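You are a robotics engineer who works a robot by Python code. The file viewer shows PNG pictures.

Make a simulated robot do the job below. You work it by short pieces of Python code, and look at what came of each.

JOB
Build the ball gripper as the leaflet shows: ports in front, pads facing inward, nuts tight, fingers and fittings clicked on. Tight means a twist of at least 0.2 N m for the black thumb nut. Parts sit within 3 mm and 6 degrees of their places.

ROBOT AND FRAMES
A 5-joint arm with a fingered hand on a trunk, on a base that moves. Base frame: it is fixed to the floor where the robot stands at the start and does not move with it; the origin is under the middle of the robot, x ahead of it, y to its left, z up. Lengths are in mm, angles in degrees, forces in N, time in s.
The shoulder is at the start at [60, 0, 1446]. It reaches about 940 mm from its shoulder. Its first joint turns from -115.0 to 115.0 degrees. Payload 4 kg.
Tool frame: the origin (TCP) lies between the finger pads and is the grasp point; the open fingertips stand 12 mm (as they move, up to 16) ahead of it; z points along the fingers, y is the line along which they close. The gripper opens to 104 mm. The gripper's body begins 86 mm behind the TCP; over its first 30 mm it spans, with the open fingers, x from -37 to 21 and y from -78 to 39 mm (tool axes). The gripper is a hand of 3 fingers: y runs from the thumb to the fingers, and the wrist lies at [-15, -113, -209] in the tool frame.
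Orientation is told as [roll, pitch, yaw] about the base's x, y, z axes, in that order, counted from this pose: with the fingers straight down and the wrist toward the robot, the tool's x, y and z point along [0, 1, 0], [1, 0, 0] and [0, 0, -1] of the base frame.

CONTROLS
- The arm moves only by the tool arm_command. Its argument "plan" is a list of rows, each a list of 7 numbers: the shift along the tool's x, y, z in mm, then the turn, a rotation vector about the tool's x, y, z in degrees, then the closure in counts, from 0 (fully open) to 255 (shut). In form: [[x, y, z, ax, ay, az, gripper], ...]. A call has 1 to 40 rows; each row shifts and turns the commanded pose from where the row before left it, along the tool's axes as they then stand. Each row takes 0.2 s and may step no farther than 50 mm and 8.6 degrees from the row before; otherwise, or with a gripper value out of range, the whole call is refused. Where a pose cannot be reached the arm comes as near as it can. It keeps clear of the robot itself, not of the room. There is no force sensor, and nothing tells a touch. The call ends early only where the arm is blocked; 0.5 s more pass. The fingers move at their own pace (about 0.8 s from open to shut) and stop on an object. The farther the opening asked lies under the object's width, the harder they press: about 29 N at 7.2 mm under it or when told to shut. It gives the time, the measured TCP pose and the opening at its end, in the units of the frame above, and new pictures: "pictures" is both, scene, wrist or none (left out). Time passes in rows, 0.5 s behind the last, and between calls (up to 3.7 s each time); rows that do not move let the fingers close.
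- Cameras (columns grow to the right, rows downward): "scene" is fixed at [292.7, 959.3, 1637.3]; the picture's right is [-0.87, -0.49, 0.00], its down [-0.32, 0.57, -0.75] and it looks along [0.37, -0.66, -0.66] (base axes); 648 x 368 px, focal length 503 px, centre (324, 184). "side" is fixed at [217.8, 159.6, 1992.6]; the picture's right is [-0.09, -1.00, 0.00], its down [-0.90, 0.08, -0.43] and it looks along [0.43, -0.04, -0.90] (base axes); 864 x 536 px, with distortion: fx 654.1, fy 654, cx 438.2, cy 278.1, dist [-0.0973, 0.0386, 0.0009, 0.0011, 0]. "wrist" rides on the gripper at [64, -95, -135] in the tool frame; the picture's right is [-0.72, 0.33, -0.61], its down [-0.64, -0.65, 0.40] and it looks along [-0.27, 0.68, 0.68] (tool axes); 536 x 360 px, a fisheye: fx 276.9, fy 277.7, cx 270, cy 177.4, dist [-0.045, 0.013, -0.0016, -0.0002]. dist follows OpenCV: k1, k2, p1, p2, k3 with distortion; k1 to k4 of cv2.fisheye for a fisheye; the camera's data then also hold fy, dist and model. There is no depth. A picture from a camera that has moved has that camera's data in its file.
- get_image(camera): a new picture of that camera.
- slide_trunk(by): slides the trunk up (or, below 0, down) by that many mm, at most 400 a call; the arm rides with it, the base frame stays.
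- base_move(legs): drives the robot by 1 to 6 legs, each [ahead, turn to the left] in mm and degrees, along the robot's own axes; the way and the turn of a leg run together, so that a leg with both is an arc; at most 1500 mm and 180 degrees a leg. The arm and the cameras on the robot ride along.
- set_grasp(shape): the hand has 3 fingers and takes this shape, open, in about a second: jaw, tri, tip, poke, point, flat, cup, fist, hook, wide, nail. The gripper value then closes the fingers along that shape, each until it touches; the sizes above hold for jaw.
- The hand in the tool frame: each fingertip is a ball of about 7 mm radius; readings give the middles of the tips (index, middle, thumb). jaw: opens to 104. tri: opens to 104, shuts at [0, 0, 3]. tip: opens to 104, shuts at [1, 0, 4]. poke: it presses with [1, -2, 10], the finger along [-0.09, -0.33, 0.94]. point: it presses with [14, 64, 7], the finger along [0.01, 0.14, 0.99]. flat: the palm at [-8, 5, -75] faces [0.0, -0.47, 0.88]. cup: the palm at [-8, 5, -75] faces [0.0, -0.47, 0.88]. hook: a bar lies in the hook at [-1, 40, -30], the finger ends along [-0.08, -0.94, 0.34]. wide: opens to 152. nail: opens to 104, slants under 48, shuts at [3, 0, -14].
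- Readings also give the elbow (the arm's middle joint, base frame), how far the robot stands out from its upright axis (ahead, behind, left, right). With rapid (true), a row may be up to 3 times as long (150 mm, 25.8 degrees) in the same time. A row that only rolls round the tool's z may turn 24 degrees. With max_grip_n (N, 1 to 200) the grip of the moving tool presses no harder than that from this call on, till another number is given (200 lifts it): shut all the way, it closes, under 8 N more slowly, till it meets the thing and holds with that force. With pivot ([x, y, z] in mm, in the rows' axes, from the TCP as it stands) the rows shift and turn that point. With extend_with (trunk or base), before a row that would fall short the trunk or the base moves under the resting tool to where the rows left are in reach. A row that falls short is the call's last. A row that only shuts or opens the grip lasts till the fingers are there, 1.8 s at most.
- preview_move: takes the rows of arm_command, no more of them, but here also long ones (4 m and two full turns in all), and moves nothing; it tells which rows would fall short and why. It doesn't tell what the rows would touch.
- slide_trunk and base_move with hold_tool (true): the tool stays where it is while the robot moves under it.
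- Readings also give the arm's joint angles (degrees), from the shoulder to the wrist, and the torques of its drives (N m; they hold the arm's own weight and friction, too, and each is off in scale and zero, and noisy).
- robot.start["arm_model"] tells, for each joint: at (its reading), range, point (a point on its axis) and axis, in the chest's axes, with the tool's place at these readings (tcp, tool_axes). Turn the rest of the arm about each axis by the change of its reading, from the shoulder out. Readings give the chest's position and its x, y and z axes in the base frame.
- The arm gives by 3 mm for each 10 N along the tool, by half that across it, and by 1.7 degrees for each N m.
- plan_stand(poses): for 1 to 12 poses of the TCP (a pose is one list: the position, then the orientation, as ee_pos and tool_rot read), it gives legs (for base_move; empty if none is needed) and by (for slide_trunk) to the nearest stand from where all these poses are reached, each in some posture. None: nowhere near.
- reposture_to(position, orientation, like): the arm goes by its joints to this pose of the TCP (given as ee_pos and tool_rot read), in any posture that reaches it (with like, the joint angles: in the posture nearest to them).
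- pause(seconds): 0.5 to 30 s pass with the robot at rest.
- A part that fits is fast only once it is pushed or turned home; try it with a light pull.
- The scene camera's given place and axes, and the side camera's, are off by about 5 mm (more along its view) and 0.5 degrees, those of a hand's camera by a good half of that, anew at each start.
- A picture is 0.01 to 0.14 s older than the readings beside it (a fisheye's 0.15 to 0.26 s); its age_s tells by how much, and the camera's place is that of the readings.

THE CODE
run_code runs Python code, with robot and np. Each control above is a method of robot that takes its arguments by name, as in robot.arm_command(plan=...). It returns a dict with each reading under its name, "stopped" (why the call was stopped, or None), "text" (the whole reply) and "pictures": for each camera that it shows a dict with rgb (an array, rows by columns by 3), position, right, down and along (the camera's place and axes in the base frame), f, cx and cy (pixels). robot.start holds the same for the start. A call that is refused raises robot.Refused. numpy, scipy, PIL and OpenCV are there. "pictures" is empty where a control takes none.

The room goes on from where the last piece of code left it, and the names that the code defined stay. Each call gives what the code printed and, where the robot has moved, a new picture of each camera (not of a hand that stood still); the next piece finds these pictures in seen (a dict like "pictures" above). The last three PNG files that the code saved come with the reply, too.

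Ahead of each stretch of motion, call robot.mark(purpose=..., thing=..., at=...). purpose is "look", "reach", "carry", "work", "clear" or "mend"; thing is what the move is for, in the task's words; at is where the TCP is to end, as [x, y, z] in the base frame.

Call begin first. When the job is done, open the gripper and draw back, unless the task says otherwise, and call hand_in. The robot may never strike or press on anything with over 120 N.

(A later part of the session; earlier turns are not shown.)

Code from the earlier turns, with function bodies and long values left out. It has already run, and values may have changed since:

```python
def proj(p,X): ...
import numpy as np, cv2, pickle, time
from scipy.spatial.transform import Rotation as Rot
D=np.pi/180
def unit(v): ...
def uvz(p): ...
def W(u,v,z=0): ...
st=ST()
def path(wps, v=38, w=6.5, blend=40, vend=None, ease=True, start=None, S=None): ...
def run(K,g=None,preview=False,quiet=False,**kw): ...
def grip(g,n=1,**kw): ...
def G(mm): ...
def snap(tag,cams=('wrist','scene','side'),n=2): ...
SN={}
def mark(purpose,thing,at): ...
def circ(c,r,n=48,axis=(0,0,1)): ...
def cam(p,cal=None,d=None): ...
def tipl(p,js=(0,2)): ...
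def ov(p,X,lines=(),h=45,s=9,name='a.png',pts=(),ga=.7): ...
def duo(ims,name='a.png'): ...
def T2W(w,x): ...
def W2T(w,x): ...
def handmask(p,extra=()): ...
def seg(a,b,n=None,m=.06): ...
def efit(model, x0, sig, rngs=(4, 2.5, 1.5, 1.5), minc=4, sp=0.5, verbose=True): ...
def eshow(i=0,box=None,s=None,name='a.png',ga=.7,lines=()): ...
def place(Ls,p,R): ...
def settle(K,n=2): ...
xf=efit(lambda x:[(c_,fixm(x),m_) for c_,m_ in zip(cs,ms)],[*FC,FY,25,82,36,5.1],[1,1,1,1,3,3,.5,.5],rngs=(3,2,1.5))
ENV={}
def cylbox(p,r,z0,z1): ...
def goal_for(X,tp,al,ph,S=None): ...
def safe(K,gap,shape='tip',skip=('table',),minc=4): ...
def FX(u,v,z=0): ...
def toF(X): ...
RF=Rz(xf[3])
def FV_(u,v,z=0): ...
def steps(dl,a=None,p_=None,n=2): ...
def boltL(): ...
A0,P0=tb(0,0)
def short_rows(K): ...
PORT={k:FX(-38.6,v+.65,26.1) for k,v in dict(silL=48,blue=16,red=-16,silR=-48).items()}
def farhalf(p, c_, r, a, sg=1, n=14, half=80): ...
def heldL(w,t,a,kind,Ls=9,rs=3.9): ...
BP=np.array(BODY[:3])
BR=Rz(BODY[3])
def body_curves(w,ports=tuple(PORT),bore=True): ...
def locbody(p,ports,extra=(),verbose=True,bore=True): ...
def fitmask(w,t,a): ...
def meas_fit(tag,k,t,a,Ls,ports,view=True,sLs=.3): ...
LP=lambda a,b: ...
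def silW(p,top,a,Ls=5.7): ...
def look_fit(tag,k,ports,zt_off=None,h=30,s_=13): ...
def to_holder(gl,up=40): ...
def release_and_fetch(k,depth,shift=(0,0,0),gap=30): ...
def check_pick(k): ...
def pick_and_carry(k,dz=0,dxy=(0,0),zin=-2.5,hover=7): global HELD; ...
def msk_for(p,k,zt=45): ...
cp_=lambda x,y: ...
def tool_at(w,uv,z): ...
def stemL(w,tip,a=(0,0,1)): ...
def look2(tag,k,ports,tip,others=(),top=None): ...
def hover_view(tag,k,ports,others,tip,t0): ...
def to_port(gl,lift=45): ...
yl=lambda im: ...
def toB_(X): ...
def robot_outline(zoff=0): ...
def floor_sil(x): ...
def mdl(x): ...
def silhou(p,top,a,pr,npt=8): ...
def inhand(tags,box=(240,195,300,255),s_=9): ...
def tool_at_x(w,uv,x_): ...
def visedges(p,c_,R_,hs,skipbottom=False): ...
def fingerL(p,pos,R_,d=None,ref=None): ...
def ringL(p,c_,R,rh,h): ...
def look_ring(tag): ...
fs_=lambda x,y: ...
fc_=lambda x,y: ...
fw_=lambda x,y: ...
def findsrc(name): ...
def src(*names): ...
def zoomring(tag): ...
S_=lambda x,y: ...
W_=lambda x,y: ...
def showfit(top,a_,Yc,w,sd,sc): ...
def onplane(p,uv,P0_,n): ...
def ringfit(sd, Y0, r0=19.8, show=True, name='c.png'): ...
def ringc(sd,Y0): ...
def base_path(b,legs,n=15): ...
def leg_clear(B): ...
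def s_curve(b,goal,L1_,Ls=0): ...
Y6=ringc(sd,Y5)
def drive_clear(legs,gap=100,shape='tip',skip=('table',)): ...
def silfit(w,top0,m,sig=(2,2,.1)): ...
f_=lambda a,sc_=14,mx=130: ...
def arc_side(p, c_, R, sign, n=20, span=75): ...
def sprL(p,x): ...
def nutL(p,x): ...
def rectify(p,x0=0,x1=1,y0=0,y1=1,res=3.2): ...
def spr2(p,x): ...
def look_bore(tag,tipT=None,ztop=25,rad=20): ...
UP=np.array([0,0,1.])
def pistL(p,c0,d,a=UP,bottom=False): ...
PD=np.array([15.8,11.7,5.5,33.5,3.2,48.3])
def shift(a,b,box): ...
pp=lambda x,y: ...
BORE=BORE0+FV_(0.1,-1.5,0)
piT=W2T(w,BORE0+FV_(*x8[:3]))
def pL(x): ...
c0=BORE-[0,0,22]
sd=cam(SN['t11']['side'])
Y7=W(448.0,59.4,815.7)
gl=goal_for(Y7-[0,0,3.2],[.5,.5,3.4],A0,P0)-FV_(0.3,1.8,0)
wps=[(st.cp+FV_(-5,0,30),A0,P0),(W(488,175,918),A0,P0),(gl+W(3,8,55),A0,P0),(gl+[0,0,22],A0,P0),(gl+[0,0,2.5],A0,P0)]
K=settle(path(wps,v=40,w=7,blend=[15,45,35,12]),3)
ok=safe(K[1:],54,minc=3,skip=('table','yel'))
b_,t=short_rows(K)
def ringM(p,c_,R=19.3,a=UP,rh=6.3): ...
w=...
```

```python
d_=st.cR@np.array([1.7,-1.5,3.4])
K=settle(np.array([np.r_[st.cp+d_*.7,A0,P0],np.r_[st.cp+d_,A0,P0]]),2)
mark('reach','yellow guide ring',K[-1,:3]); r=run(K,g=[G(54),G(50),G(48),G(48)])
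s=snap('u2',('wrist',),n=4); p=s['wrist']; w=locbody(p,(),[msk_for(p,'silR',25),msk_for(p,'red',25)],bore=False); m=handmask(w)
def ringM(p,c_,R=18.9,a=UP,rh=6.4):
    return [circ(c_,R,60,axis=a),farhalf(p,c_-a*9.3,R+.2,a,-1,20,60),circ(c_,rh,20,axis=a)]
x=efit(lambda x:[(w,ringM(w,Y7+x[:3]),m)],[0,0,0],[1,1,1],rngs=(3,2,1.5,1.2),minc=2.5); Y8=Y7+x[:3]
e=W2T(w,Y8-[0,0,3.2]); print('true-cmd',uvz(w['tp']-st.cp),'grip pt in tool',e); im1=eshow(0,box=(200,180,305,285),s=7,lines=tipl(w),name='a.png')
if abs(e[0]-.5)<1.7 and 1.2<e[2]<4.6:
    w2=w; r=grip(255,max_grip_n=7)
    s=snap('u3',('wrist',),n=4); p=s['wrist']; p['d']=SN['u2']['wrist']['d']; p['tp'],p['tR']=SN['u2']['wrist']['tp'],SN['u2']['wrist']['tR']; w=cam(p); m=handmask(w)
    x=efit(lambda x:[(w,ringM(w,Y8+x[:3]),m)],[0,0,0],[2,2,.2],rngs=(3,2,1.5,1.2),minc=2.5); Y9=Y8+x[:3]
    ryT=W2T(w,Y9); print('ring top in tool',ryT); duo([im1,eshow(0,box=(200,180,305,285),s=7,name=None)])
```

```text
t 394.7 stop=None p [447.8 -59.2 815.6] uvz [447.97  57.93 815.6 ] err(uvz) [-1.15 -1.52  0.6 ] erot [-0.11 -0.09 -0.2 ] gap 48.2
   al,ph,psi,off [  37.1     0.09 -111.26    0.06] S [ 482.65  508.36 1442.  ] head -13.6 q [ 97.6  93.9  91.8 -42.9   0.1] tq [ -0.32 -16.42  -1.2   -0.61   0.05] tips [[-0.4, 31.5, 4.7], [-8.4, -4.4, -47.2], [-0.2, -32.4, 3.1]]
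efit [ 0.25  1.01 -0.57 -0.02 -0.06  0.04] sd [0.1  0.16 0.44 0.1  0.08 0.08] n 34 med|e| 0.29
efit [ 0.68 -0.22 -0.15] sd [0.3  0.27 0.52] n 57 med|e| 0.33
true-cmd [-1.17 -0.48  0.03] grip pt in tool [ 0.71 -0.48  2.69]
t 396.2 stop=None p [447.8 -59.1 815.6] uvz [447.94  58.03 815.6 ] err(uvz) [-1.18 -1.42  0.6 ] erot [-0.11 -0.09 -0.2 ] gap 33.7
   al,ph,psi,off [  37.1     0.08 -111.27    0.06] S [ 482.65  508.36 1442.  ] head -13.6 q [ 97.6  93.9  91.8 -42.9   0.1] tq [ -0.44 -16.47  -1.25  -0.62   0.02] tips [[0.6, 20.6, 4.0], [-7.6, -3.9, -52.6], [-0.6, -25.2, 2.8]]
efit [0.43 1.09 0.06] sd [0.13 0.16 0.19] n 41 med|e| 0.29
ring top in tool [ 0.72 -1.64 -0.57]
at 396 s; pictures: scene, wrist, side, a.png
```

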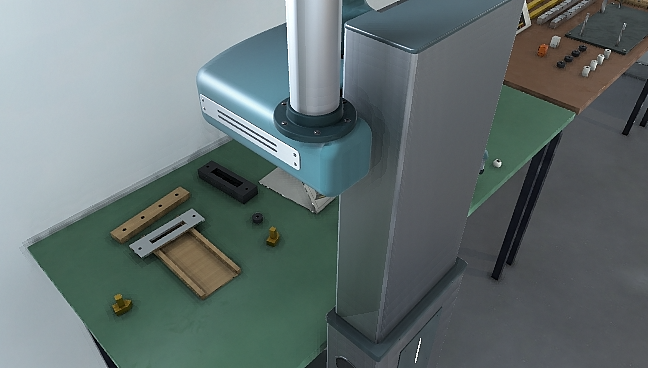

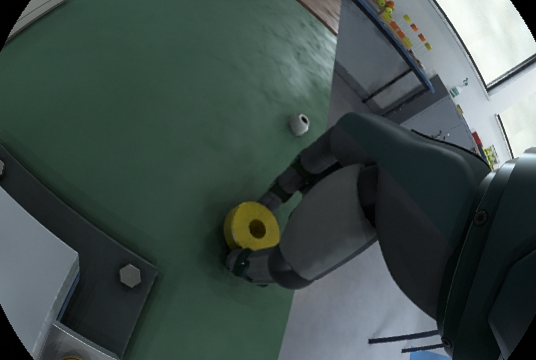

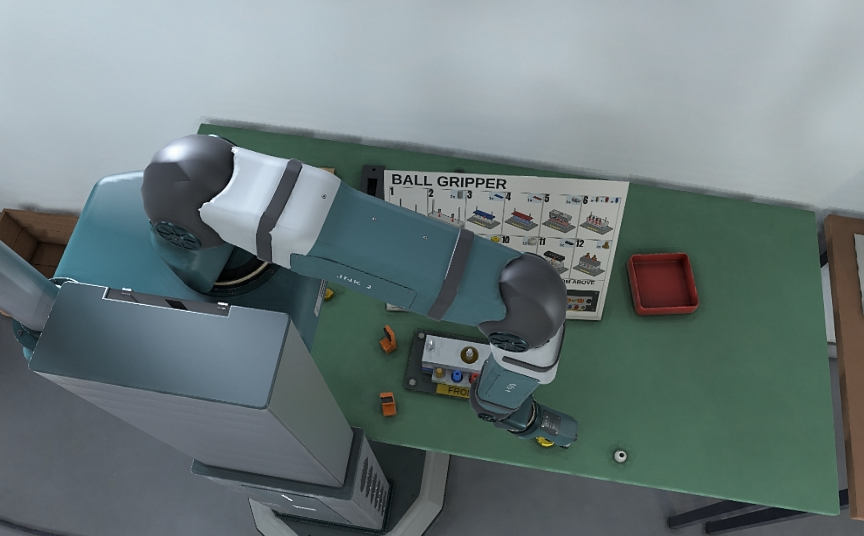

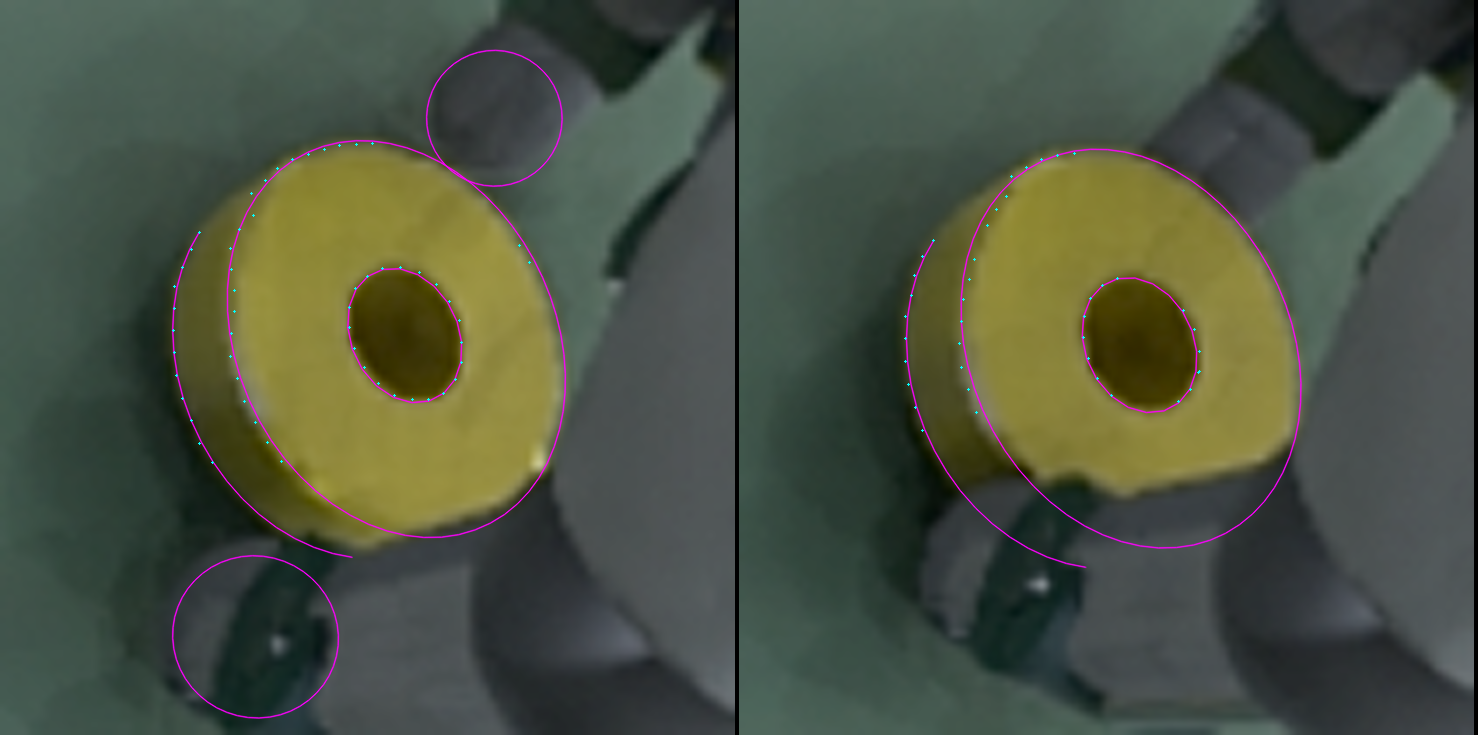

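```python
ENV.pop('yel',None); rbT=ryT+[0,0,15.9]
HELD=np.array([np.r_[ryT+[12*np.cos(t),12*np.sin(t),8],7.9] for t in np.linspace(0,2*np.pi,11)[:-1]])
gl=goal_for(BORE+[0,0,29.5],rbT,A0,P0)-FV_(-1.2,1.5,-0.3)
wps=[(st.cp+[0,0,50],A0,P0),(W(470,125,925),A0,P0),(W(505,195,938),A0,P0),(gl+W(-4,-2,12),A0,P0),(gl,A0,P0)]
K=settle(path(wps,v=38,w=7.0,blend=[30,50,40,9]),3)
ok=safe(K[1:],38,minc=1.5); b_,t=short_rows(K); print(t,len(K))
if ok and not b_:
    mark('carry','yellow guide ring',gl-[0,0,31]); r=run(K)
    w,sd=look_bore('u4',rbT,ztop=48,rad=23); m=handmask(w)
    def rL(x):
        a=unit(UP+FV_(x[3],x[4],0)); return [(w,ringM(w,BORE+FV_(*x[:3])+a*15.9,a=a),m)]
    x4=efit(rL,np.r_[toF(T2W(w,rbT))-toF(BORE),0,0],[1.5,1.5,.4,.04,.04],rngs=(2,1.5,1.2,1.2),minc=2.5)
    duo([ov(w,BORE+[0,0,28],rL(x4)[0][1]+[circ(BORE,16.4)]+pistL(w,BORE-[0,0,22],PD)[1:],h=48,s=8,name=None),ov(w,BORE+[0,0,28],[],h=48,s=8,name=None)])
```

```text
clear [(2.8, 'rod', 'held', 7), (23.5, 'studR', 'index', 5), (26.8, 'studL', 'thumb', 7), (29.5, 'stack', 'held', 7)] reach 494 n 11 OK (array([ 81.,  77., 102., -69.,  -0.]), array([ 97.,  86., 132., -45.,  -0.]))
every row is in reach 12
t 398.9 stop=None p [589.5  67.1 925.2] uvz [552.43 216.42 925.2 ] err(uvz) [-0.07 -0.58 -0.65] erot [-0.02  0.1   0.02] gap 32.4
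   al,ph,psi,off [ 37.    -0.04 -94.27  -0.1 ] S [ 482.65  508.36 1442.  ] head -13.6 q [ 80.7  81.3 130.3 -68.6   0. ] tq [ -0.52 -12.64   1.51  -0.69   0.03] tips [[0.6, 20.6, 4.0], [-7.7, -2.0, -60.1], [-1.3, -26.5, 2.4]]
hand rel bore [ 0.14 -5.54 43.68] true-cmd [-0.64 -2.29 -1.45] tq6 -0.69 ('pt rel bore', array([ 0.56, -3.74, 28.35]))
efit [-0.43 -3.9  28.53  0.05  0.02] sd [0.33 0.46 0.35 0.02 0.02] n 42 med|e| 0.13
at 399 s; pictures: scene, wrist, side, a.png
```

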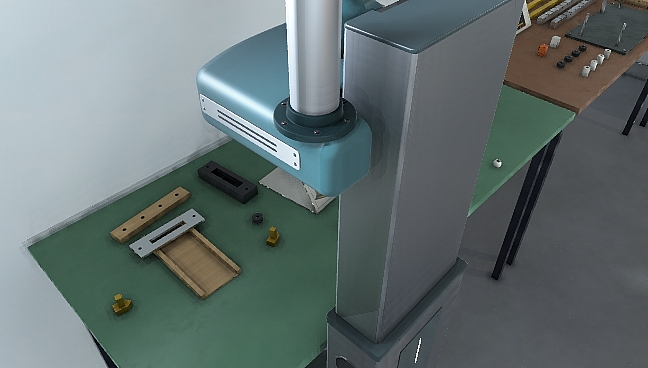

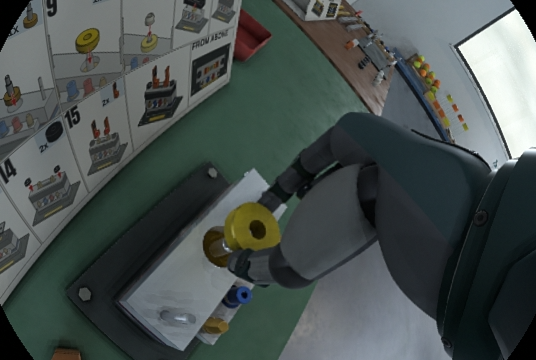

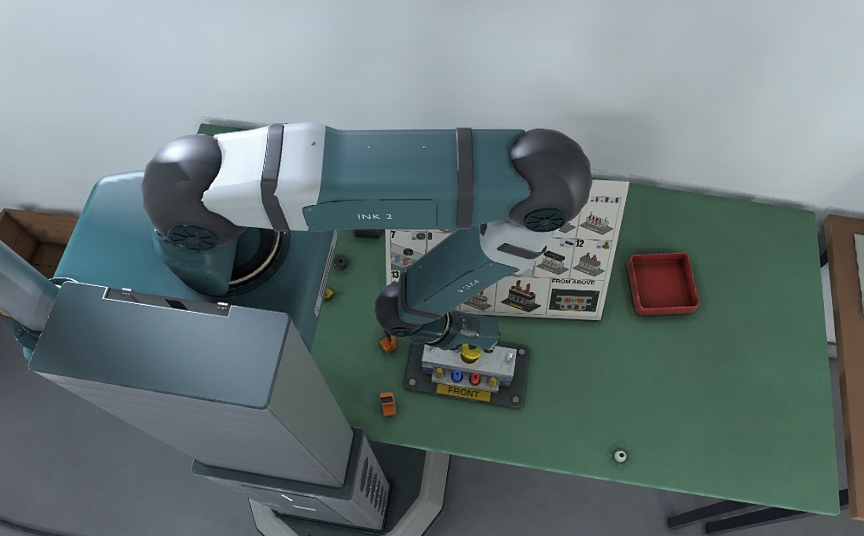

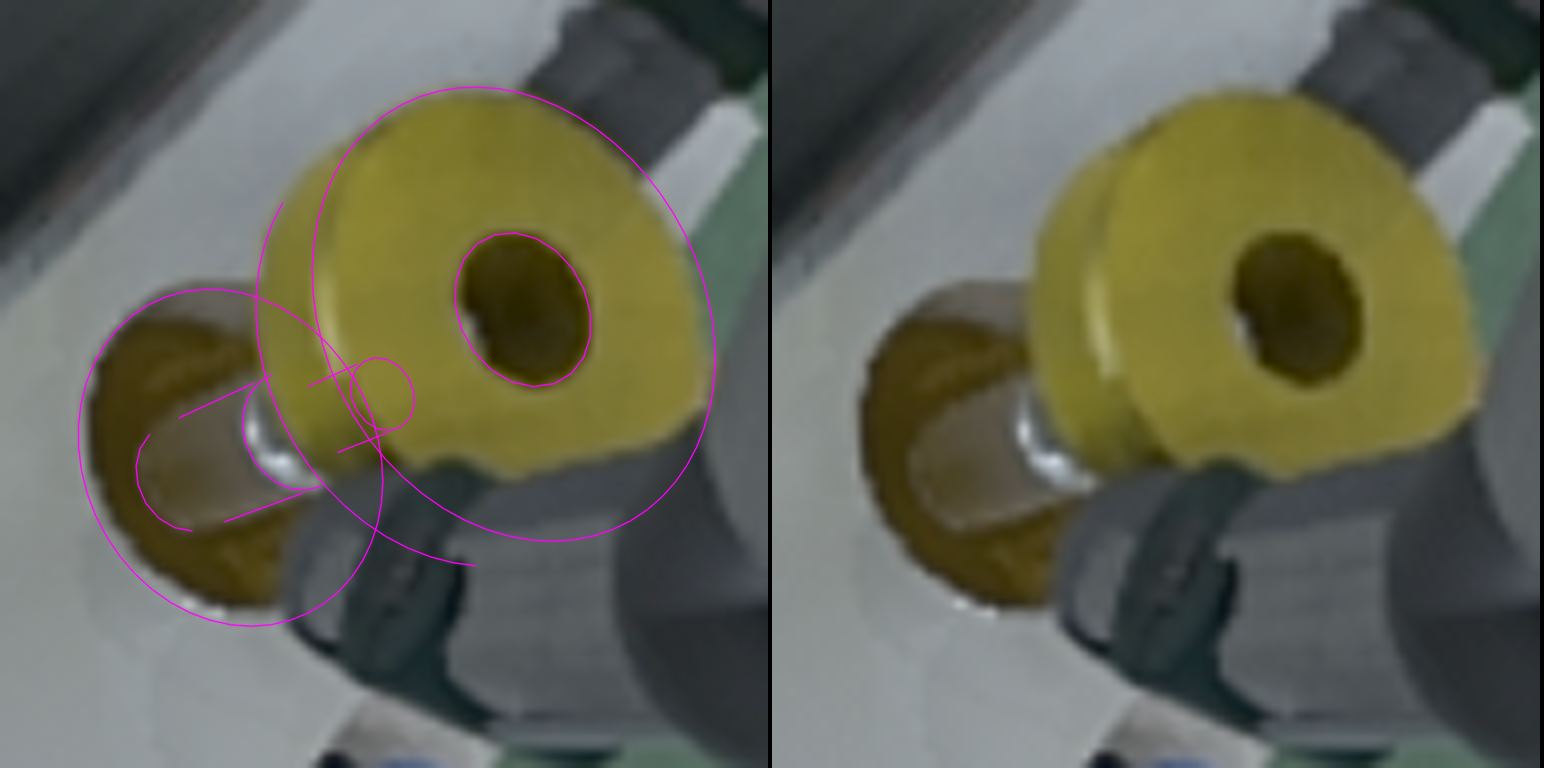

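```python
src('body_curves')
p=SN['u4']['wrist']; c_=cam(p)
hm=cv2.convexHull(proj(c_,np.vstack([circ(T2W(c_,ryT),22),circ(T2W(c_,rbT),19)])).astype(np.float32))[:,0]
w=locbody(p,(),[hm]+[msk_for(p,o,25) for o in PORT],bore=False)
duo([eshow(0,box=(60,150,300,360),s=3,name=None),eshow(1,box=(60,150,300,360),s=3,name=None)])
print(toF(w['tp'])-toF(st.cp))
```

```text
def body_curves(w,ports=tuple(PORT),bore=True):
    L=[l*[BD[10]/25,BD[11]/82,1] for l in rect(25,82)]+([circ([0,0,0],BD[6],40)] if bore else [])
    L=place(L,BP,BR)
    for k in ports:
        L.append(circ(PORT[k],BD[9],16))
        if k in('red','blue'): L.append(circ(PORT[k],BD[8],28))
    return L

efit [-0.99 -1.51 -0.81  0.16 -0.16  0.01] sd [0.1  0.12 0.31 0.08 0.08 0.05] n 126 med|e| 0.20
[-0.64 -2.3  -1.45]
at 399 s; pictures: a.png
```

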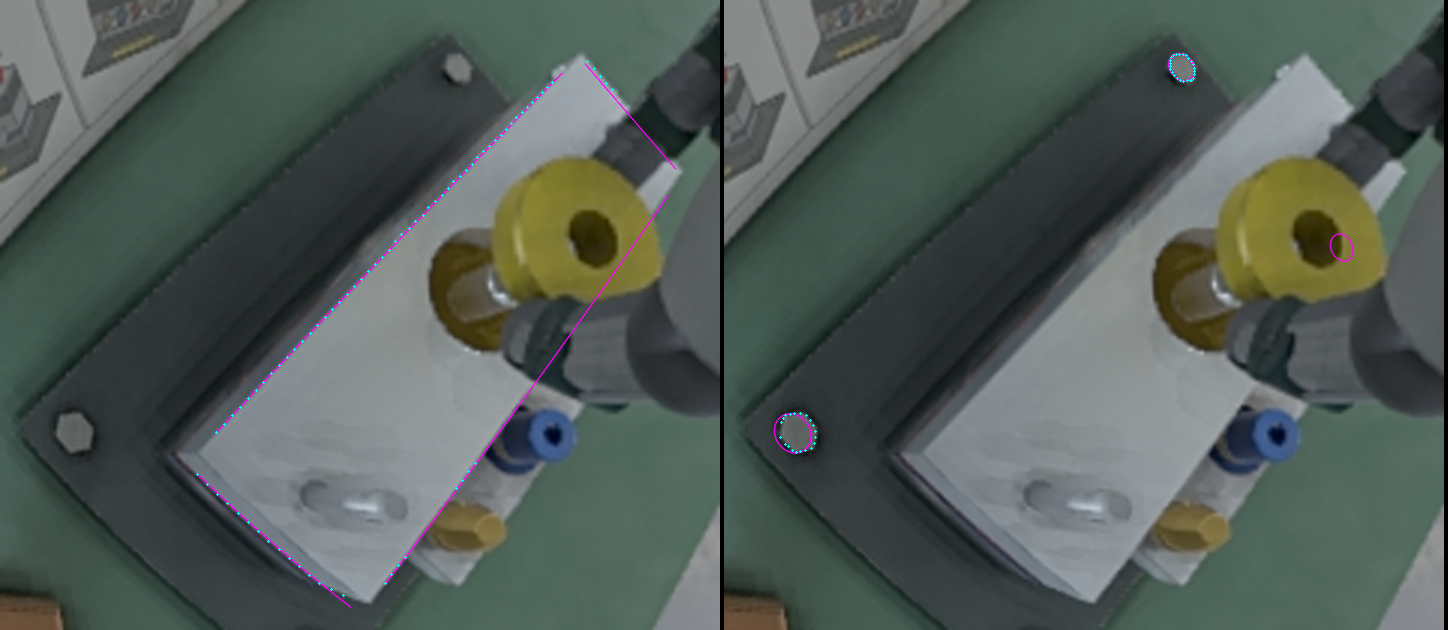

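```python
src('boltL','rect','place','toolpose','toF','FV_','FX','studL','findedges')
print(uvz(BP),toF(BP),toF(BORE),Rot.from_matrix(RF.T@BR).as_rotvec()/D, np.degrees(np.arctan2(RF[1,0],RF[0,0])), xf)
```

```text
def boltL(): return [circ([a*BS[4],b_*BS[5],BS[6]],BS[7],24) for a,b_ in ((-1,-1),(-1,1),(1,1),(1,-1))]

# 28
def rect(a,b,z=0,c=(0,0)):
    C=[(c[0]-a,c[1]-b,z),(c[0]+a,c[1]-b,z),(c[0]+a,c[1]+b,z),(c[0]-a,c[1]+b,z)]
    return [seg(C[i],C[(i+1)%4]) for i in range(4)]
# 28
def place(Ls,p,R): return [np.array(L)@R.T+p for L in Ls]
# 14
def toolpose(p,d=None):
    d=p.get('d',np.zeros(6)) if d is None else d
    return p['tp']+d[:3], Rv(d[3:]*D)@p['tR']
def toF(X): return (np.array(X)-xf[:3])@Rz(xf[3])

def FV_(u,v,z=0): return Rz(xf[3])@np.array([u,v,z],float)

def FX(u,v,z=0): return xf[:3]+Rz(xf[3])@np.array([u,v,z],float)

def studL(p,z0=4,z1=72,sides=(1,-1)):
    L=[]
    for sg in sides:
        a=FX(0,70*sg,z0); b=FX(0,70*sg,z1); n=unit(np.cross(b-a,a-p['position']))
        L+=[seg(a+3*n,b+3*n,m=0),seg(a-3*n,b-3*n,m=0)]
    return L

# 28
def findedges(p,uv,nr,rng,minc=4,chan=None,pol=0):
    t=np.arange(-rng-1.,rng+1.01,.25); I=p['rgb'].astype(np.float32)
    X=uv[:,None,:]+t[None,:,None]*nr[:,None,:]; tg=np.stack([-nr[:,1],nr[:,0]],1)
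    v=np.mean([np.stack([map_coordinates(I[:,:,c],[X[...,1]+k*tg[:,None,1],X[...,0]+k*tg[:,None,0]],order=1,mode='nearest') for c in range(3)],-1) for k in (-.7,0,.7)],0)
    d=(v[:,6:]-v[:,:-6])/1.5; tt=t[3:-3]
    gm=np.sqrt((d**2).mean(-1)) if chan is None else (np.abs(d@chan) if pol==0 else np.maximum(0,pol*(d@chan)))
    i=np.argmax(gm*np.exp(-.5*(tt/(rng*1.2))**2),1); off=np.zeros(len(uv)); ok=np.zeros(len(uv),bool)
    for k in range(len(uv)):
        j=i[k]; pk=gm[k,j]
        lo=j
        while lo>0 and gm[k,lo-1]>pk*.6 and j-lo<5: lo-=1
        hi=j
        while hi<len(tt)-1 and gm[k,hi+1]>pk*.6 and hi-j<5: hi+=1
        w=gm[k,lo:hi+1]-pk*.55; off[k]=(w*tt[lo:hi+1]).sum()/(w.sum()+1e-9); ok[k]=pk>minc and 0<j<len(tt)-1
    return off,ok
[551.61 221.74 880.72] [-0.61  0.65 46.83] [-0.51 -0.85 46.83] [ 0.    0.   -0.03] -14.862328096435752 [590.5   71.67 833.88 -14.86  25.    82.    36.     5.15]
at 399 s; pictures: none, as the robot has not moved
```

```python
def hullpx(c_,X): return cv2.convexHull(proj(c_,np.vstack(X)).astype(np.float32))[:,0]
def stackhull(c_,top=47,pad=1.): return hullpx(c_,[np.array([FX(a*(25+pad),b*(82+pad),z) for a in(-1,1) for b in(-1,1) for z in(-22,top+pad)])])
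def ledgehull(c_): return hullpx(c_,[np.array([FX(a,b,z) for a in(-54,-25) for b in(-64,64) for z in(8,50)])])
GB=np.array([-25.6,24.3,-82.5,81.5,46.83,-.5,-.85,16.4, 0,70,0,-70.])
def bodyM(c_,g_,bore=True,zs=(50,74)):
    u0,u1,v0,v1,z=g_[:5]
    L=[seg(FX(u0,v0,z),FX(u0,v1,z)),seg(FX(u1,v0,z),FX(u1,v1,z)),seg(FX(u0,v0,z),FX(u1,v0,z)),seg(FX(u0,v1,z),FX(u1,v1,z))]
    if bore: L.append(circ(FX(g_[5],g_[6],z),g_[7],50))
    for su,sv in (g_[8:10],g_[10:12]):
        L+=silhou(c_,FX(su,sv,0),UP,[(zs[0],3),(zs[1],3)],10)
    return L
tags=['r12','r15','s7','t11','t8','u4','s5']; VW=[]
for t_ in tags:
    p=dict(SN[t_]['wrist']); p.pop('d',None); d0=np.r_[FV_(-.8,2.0,0)+(p['cp']-p['tp'])*.7,0,0,0]; c_=cam(p,None,d0)
    ex=[]
    if t_ in('t8','u4','s5'): ex=[hullpx(c_,[circ(BORE+[0,0,3],19),circ(BORE+[0,0,50 if t_=='u4' else 22],21)])]
    if t_=='t11': ex=[hullpx(c_,[circ(BORE+[0,0,0],8),circ(BORE+[0,0,28],7)])]
    m1=handmask(p,ex+[hullpx(c_,[circ(PORT[k],9),circ(PORT[k]+[0,0,24],9)]) for k in PORT]); m2=handmask(p,ex+[stackhull(c_),ledgehull(c_)])
    VW.append((p,d0,m1,m2))
def mdl_(x):
    out=[]
    for i,(p,d0,m1,m2) in enumerate(VW):
        c_=cam(p,None,x[12+6*i:18+6*i]); out+=[(c_,bodyM(c_,x[:12]),m1),(c_,place(boltL(),xf[:3],RF),m2)]
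    return out
x0=np.r_[GB,np.concatenate([v[1] for v in VW])]
xB=efit(mdl_,x0,[1,1,1,1,.3,1,1,.4,1,1,1,1]+[1.5,1.5,1.2,.12,.12,.12]*len(VW),rngs=(2.5,1.5,1.2,1.2),verbose=False)
print(xB[:12],efit.sd[:12])
for i,t_ in enumerate(tags):
    c_=cam(VW[i][0],None,xB[12+6*i:18+6*i]); print(t_,'true-cmd',toF(c_['tp'])-toF(c_['cp']),'true-read',uvz(xB[12+6*i:15+6*i]),xB[15+6*i:18+6*i])
duo([eshow(i,box=(60,80,320,360),s=2,name=None,lines=efit.M[i+1][1]) for i in (0,4,10)])
```

```text
[-24.83  25.22 -82.87  81.02  46.8    0.13  -1.01  16.54  -1.29  65.09  -0.18 -70.04] [0.11 0.07 0.33 0.1  0.22 0.1  0.21 0.05 0.12 0.17 0.18 0.99]
r12 true-cmd [-1.21  2.18  0.7 ] true-read [-0.42  2.14  0.89] [ 0.12 -0.11  0.11]
r15 true-cmd [ 0.31  1.87 -2.26] true-read [-0.22  1.18  0.32] [-0.01 -0.05 -0.08]
s7 true-cmd [0.11 1.45 1.08] true-read [-0.61  1.22  1.1 ] [-0.1  -0.    0.04]
t11 true-cmd [-0.74  0.87 -0.25] true-read [0.71 1.4  0.47] [-0.06  0.19 -0.02]
t8 true-cmd [-0.33  1.   -1.54] true-read [ 0.35  1.33 -0.62] [-0.12 -0.06 -0.04]
u4 true-cmd [0.38 0.12 0.1 ] true-read [0.46 0.7  0.75] [-0.11  0.05 -0.07]
s5 true-cmd [ 1.15  1.24 -0.07] true-read [-0.81  2.25  0.45] [-0.06 -0.01 -0.06]
at 399 s; pictures: a.png
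```

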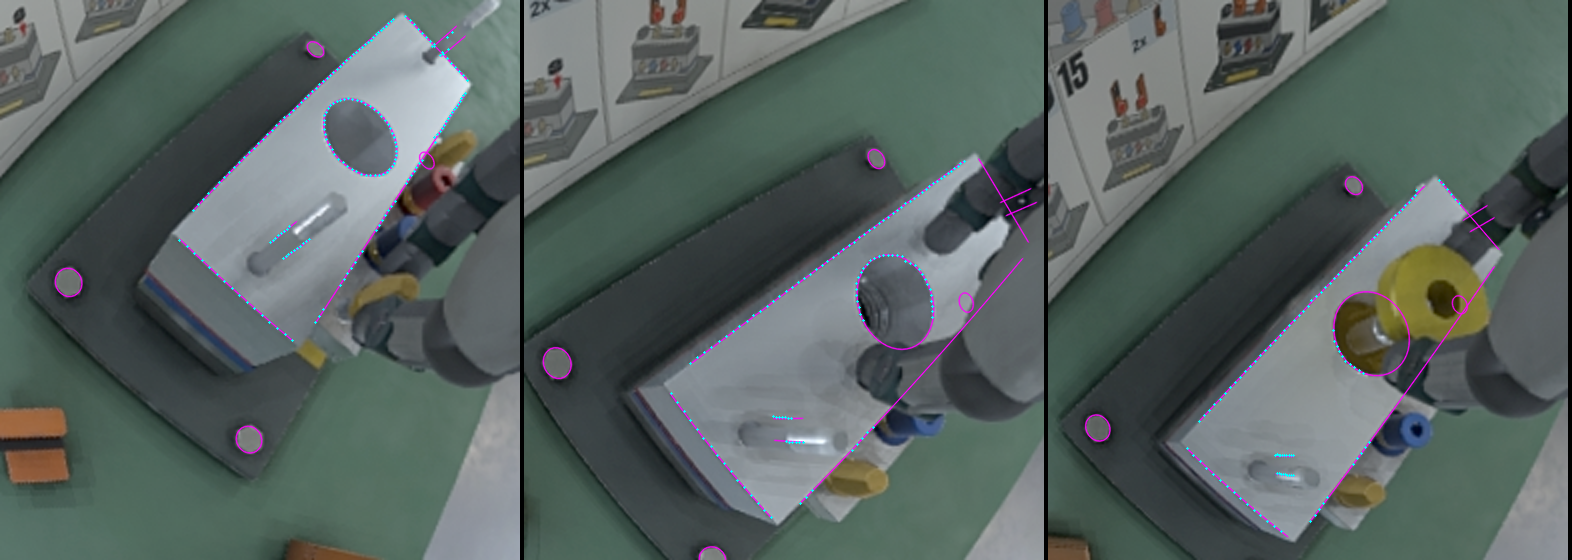

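```python
GB=xB[:12].copy(); BORE=FX(.15,-1.0,46.8); GB[5:7]=.15,-1.0
def locb(p,ex=(),bore=True,verbose=False,off=(0,1.2,0),top=47,edges=True):
    p.pop('d',None); d0=np.r_[(FV_(*off)+p['cp']-p['tp'])*.6+FV_(0,1.3,.5)*.4,0,0,0]; c_=cam(p,None,d0); ex=[hullpx(c_,e_) for e_ in ex]
    m1=handmask(p,ex+[hullpx(c_,[circ(PORT[k],9),circ(PORT[k]+[0,0,24],9)]) for k in PORT]); m2=handmask(p,ex+[stackhull(c_,top),ledgehull(c_)])
    La=bodyM(c_,GB,bore)[:5 if bore else 4]; Lb=place(boltL(),xf[:3],RF)
    p['d']=efit(lambda d:([(cam(p,None,d),La,m1)] if edges else [])+[(cam(p,None,d),Lb,m2)],d0,(1.5,1.5,1.2,.1,.1,.1),rngs=(2.5,1.5,1.2,1.2),verbose=verbose)
    return cam(p)
def look_bore(tag,tipT=None,ztop=25,rad=20,z0=0,bore=False,s=None):
    s=s or snap(tag,n=4); w=locb(s['wrist'],[[circ(BORE+[0,0,z0],rad),circ(BORE+[0,0,ztop],rad)]],bore)
    print('hand rel bore',toF(w['tp'])-toF(BORE),'true-cmd',toF(w['tp'])-toF(st.cp),'tq6',st.tq[5],'' if tipT is None else ('pt rel bore',toF(T2W(w,tipT))-toF(BORE)))
    return w,cam(s['side'])
w,sd=look_bore('u4',rbT,ztop=48,rad=21,z0=25,bore=True,s=SN['u4']); m=handmask(w)
def ringM(p,c_,R=18.6,a=UP,rh=6.4):
    return [circ(c_,R,60,axis=a),farhalf(p,c_-a*9.3,R+.5,a,-1,20,60),circ(c_,rh,20,axis=a)]
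def rL(x):
    a=unit(UP+FV_(x[3],x[4],0)); return [(w,ringM(w,BORE+FV_(*x[:3])+a*15.9,a=a),m)]
x4=efit(rL,np.r_[toF(T2W(w,rbT))-toF(BORE),0,0],[1.5,1.5,.4,.02,.02],rngs=(2,1.5,1.2,1.2),minc=2.5)
print('ring shift in hand',shift(cam(SN['u3']['wrist']),w,(246,216,270,242)),shift(cam(SN['u3']['wrist']),w,(228,200,262,216)))
ov(w,BORE+[0,0,28],rL(x4)[0][1]+[circ(BORE,16.5)]+pistL(w,BORE-[0,0,22],[15.8,11.7,6,33.5,4,48.3])[1:],h=48,s=9)
```

```text
hand rel bore [ 0.56 -3.17 45.2 ] true-cmd [ 0.44 -0.08  0.04] tq6 -0.69 ('pt rel bore', array([ 0.94, -1.44, 29.87]))
efit [ 0.66 -1.29 30.13  0.01  0.  ] sd [0.27 0.4  0.35 0.02 0.02] n 45 med|e| 0.28
Traceback (most recent call last):
  File "code247", line 19, in <module>
    print('ring shift in hand',shift(cam(SN['u3']['wrist']),w,(246,216,270,242)),shift(cam(SN['u3']['wrist']),w,(228,200,262,216)))
                                                                                 ~~~~~^^^^^^^^^^^^^^^^^^^^^^^^^^^^^^^^^^^^^^^^^^^^
  File "code230", line 4, in shift
    M=np.eye(2,3,dtype=np.float32); _,M=cv2.findTransformECC(A,B,M,cv2.MOTION_TRANSLATION,(3,100,1e-6),None,1); return M[:,2]
                                        ~~~~~~~~~~~~~~~~~~~~^^^^^^^^^^^^^^^^^^^^^^^^^^^^^^^^^^^^^^^^^^^^^^^^^^
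cv2.error: OpenCV(4.12.0) /io/opencv/modules/video/src/ecc.cpp:589: error: (-7:Iterations do not converge) The algorithm stopped before its convergence. The correlation is going to be minimized. Images may be uncorrelated or non-overlapped in function 'findTransformECC'
at 399 s; pictures: none, as the robot has not moved
```

```python
mark('carry','yellow guide ring',st.cp+FV_(-.2,.6,-31))
r=run(steps([(-.2,.6,-3),(-.2,.6,-8),(-.2,.6,-13),(-.2,.6,-16)],n=2))
w,sd=look_bore('u5',rbT,ztop=32,rad=21,z0=12,bore=True); m=handmask(w)
x5=efit(rL,np.r_[toF(T2W(w,rbT))-toF(BORE),0,0],[1.5,1.5,.4,.02,.02],rngs=(2,1.5,1.2,1.2),minc=2.5)
duo([ov(w,BORE+[0,0,20],rL(x5)[0][1]+[circ(BORE,16.5)]+pistL(w,BORE-[0,0,22],[15.8,11.7,6,33.5,4,48.3])[1:],h=40,s=9,name=None),ov(w,BORE+[0,0,20],[],h=40,s=9,name=None)])
```

```text
t 400.2 stop=None p [587.8  68.4 911.2] uvz [550.45 217.24 911.2 ] err(uvz) [-1.85 -0.36  1.35] erot [-0.04  0.2   0.04] gap 32.5
   al,ph,psi,off [ 37.    -0.45 -94.71   0.09] S [ 482.62  508.46 1442.  ] head -13.6 q [ 81.   84.  128.  -69.   -0.2] tq [ -0.68 -13.77   2.05  -0.65   0.06] tips [[0.6, 20.6, 4.0], [-7.7, -2.0, -60.1], [-1.3, -26.5, 2.4]]
hand rel bore [-0.76 -1.97 30.24] true-cmd [-0.68  0.52  1.07] tq6 -0.65 ('pt rel bore', array([-0.41, -0.24, 14.91]))
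efit [-0.78 -0.55 15.14  0.02  0.02] sd [0.27 0.39 0.35 0.02 0.02] n 45 med|e| 0.19
at 400 s; pictures: scene, wrist, side, a.png
```

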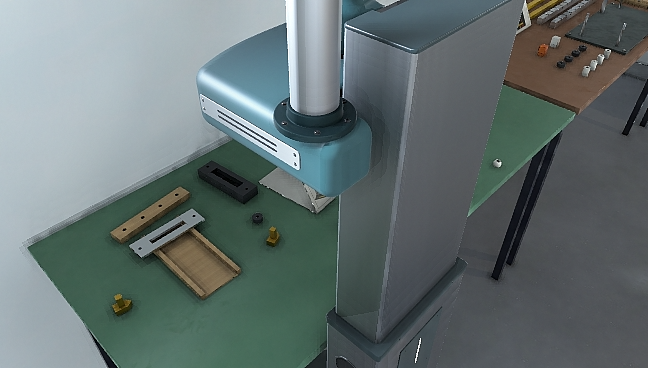

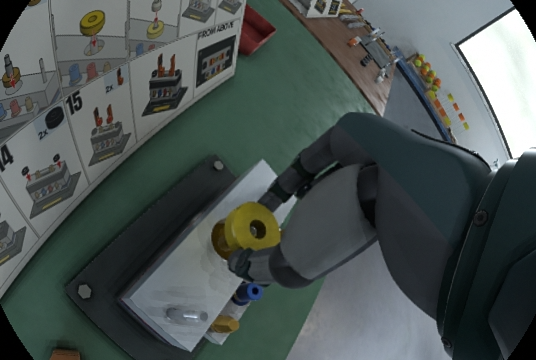

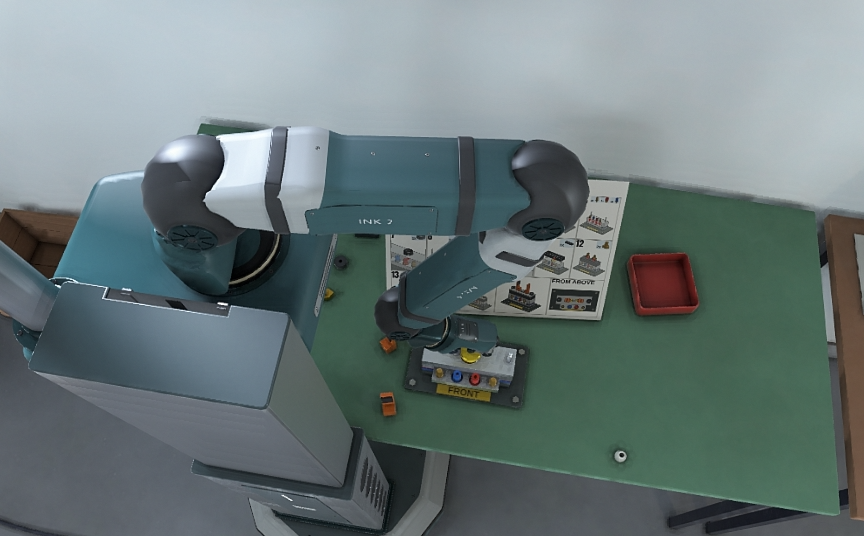

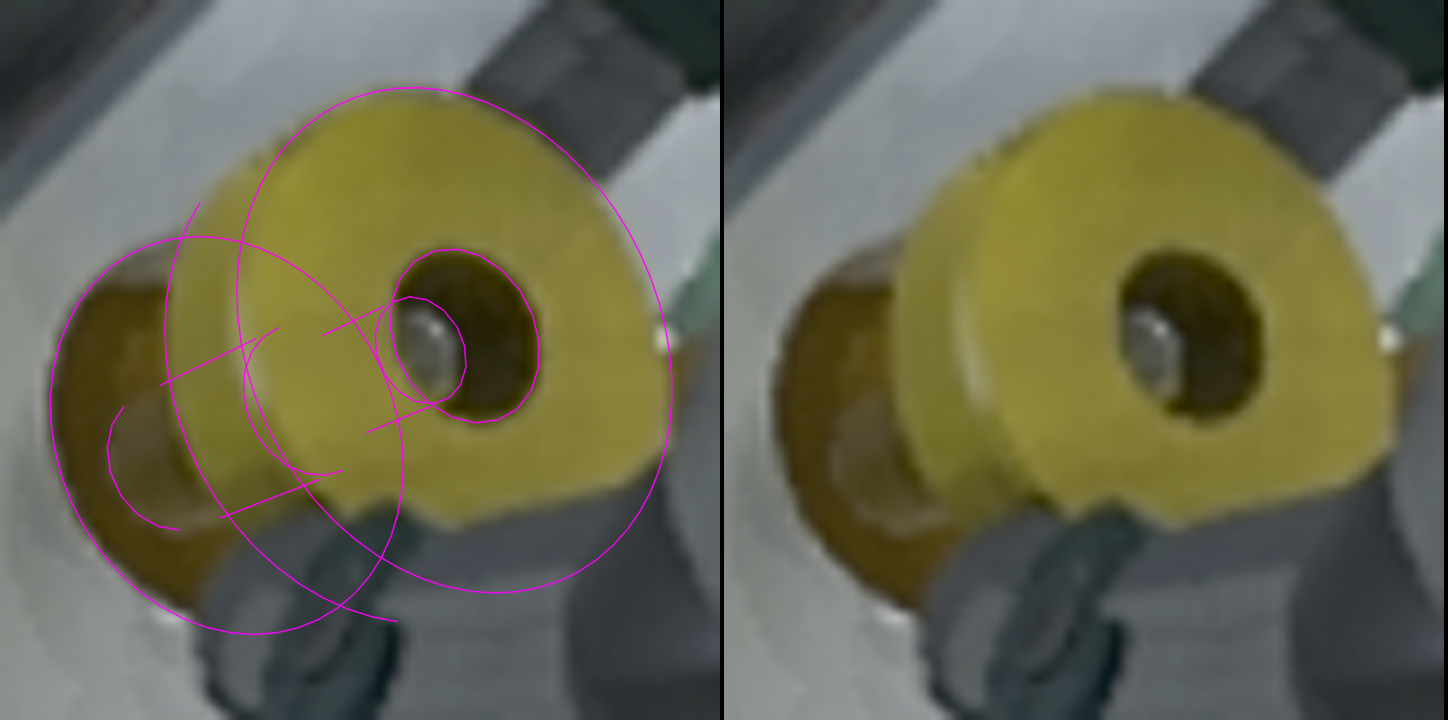

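```python
r=run(steps([(.6,.6,-2),(.6,.6,-4.5),(.6,.6,-7)],n=1))
if st.tq[5]<-0.4:
    r=run(steps([(0,-.2,-3.5),(0,-.3,-6.5),(0,-.3,-9)],n=2))
w,sd=look_bore('u6',rbT,ztop=28,rad=21,z0=0); m=handmask(w)
x5=efit(rL,np.r_[toF(T2W(w,rbT))-toF(BORE),0,0],[1.5,1.5,.4,.02,.02],rngs=(2,1.5,1.2,1.2),minc=2.5)
duo([ov(w,BORE+[0,0,12],rL(x5)[0][1]+[circ(BORE,16.5)]+pistL(w,BORE-[0,0,22],[15.8,11.7,6,33.5,4,48.3])[1:],h=40,s=9,name=None),ov(w,BORE+[0,0,12],[],h=40,s=9,name=None)])
```

```text
t 401.3 stop=None p [590.   68.5 903.7] uvz [552.55 217.91 903.7 ] err(uvz) [-0.35 -0.3   0.85] erot [-0.02  0.1  -0.1 ] gap 32.7
   al,ph,psi,off [ 37.     0.06 -94.15  -0.17] S [ 482.62  508.46 1442.  ] head -13.6 q [ 80.8  85.2 126.8 -69.    0. ] tq [ -0.39 -13.79   1.82  -0.7    0.01] tips [[0.6, 20.6, 4.0], [-7.7, -2.0, -60.1], [0.2, -25.9, 3.0]]
t 402.4 stop=None p [589.1  68.7 894.4] uvz [551.63 217.87 894.4 ] err(uvz) [-1.27 -0.03  0.55] erot [-0.04  0.2  -0.09] gap 33.4
   al,ph,psi,off [ 37.    -0.13 -94.32  -0.15] S [ 482.62  508.46 1442.  ] head -13.6 q [ 80.9  86.7 125.4 -69.1  -0.1] tq [ -0.49 -13.8    1.66  -0.59   0.08] tips [[0.6, 20.6, 4.0], [-7.7, -2.0, -60.1], [0.2, -25.9, 3.0]]
hand rel bore [-0.64 -0.84 14.34] true-cmd [-1.16  1.35  1.18] tq6 -0.59 ('pt rel bore', array([-0.28,  0.89, -0.99]))
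efit [-0.25  0.72 -0.74  0.03  0.02] sd [0.27 0.41 0.36 0.01 0.01] n 41 med|e| 0.38
at 402 s; pictures: scene, wrist, side, a.png
```

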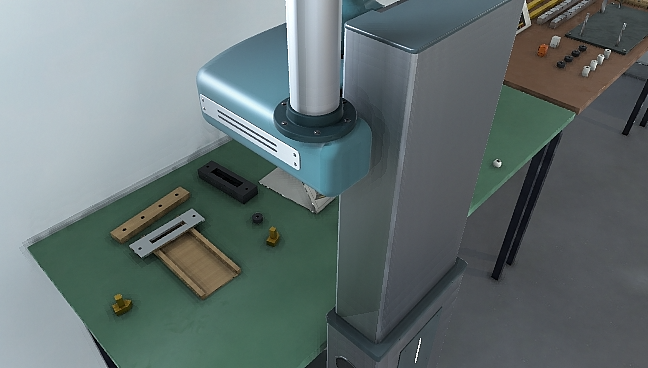

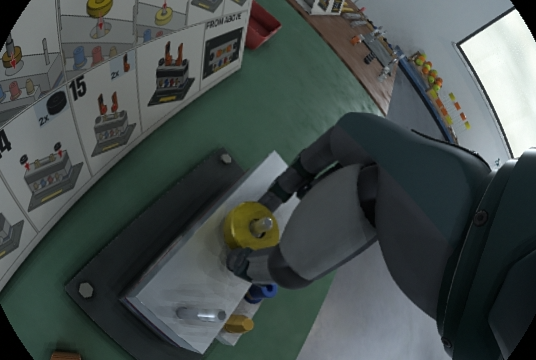

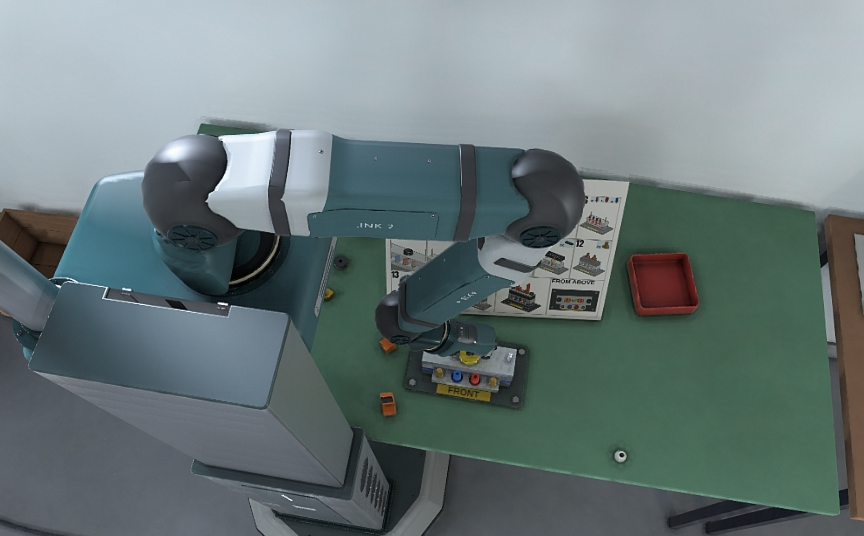

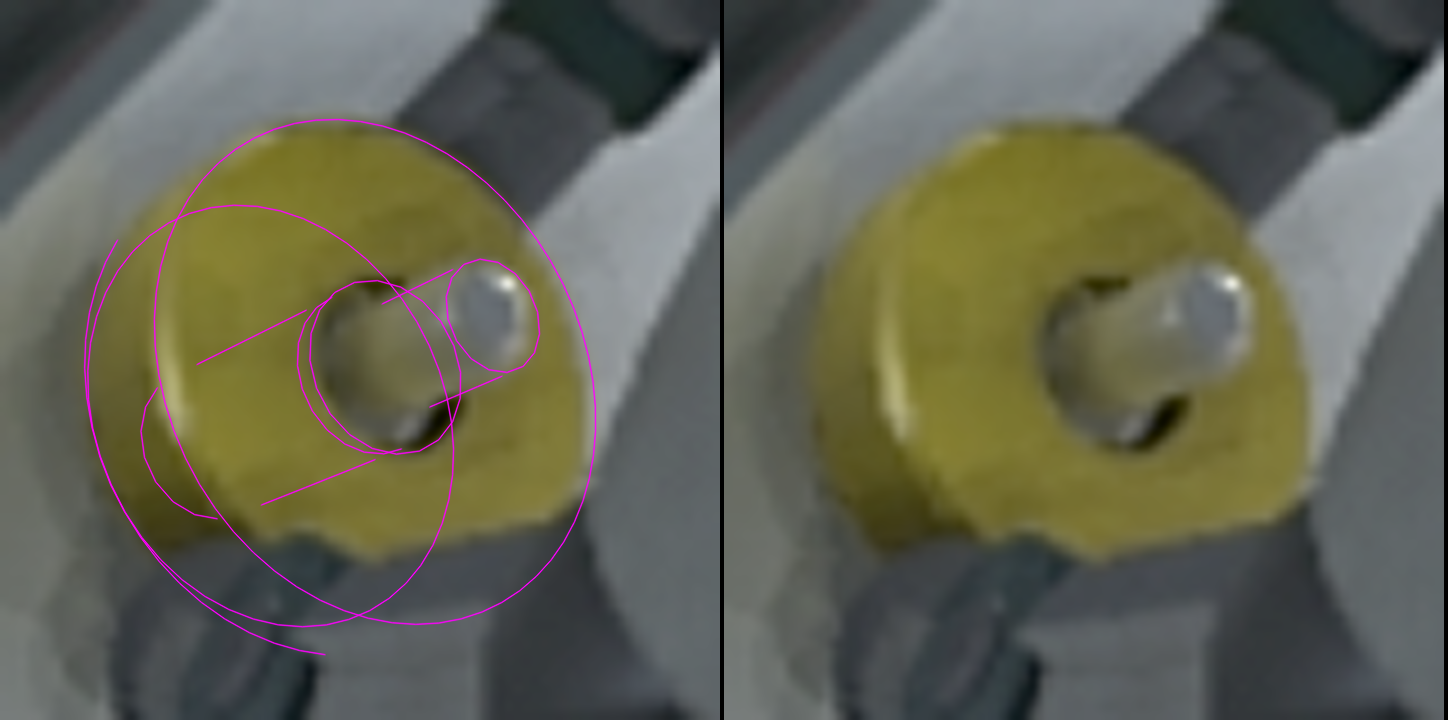

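```python
mark('clear','yellow guide ring',st.cp+FV_(0,-.4,-1))
r=run(steps([(0,-.5,-1.1)],n=3),g=[255,255,G(48),G(48)])
HELD=None
w,sd=look_bore('u7',ztop=28,rad=21,z0=0); m=handmask(w,[hullpx(w,[circ(BORE+[0,0,10],5),circ(BORE+[0,0,28],5)])])
def rL(x):
    a=unit(UP+FV_(x[3],x[4],0)); return [(w,ringM(w,BORE+FV_(*x[:3])+a*15.9,a=a),m)]
x5=efit(rL,[0,0,-6,0,0],[.5,.5,3,.02,.02],rngs=(3,2,1.5,1.2),minc=2.5)
duo([ov(w,BORE+[0,0,10],rL(x5)[0][1]+[circ(BORE,16.5)]+pistL(w,BORE-[0,0,22],[15.8,11.7,6,33.5,4,48.3])[1:3],h=40,s=9,name=None),ov(w,BORE+[0,0,10],[],h=40,s=9,name=None)])
# the ball, from earlier wrist pictures
BALL=W(435,-77,809)
duo([ov(cam(SN[t_][c_]),BALL,[],h=h_,s=s_,name=None,ga=.9) for t_,c_,h_,s_ in [('u3','wrist',20,10),('r9','wrist',20,10),('r8','wrist',20,10),('u7','side',12.5,16),('u7','scene',12.5,16)]],'b.png')
```

```text
t 404.1 stop=None p [590.1  67.7 893.7] uvz [552.85 217.16 893.7 ] err(uvz) [-0.05 -0.24  0.95] erot [-0.04  0.2  -0.07] gap 48.3
   al,ph,psi,off [ 37.     0.13 -93.99  -0.35] S [ 482.62  508.46 1442.  ] head -13.6 q [ 80.9  86.8 125.2 -69.   -0.1] tq [ -0.26 -12.95   1.81  -0.63   0.03] tips [[0.3, 30.8, 3.9], [-9.7, -3.7, -47.4], [-0.4, -31.8, 3.4]]
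hand rel bore [-0.51 -1.23 13.04] true-cmd [-1.04  1.46  0.98] tq6 -0.63 
efit [-0.48 -0.16 -6.3   0.02  0.02] sd [0.22 0.41 0.6  0.01 0.01] n 45 med|e| 0.25
at 404 s; pictures: scene, wrist, side, a.png
```

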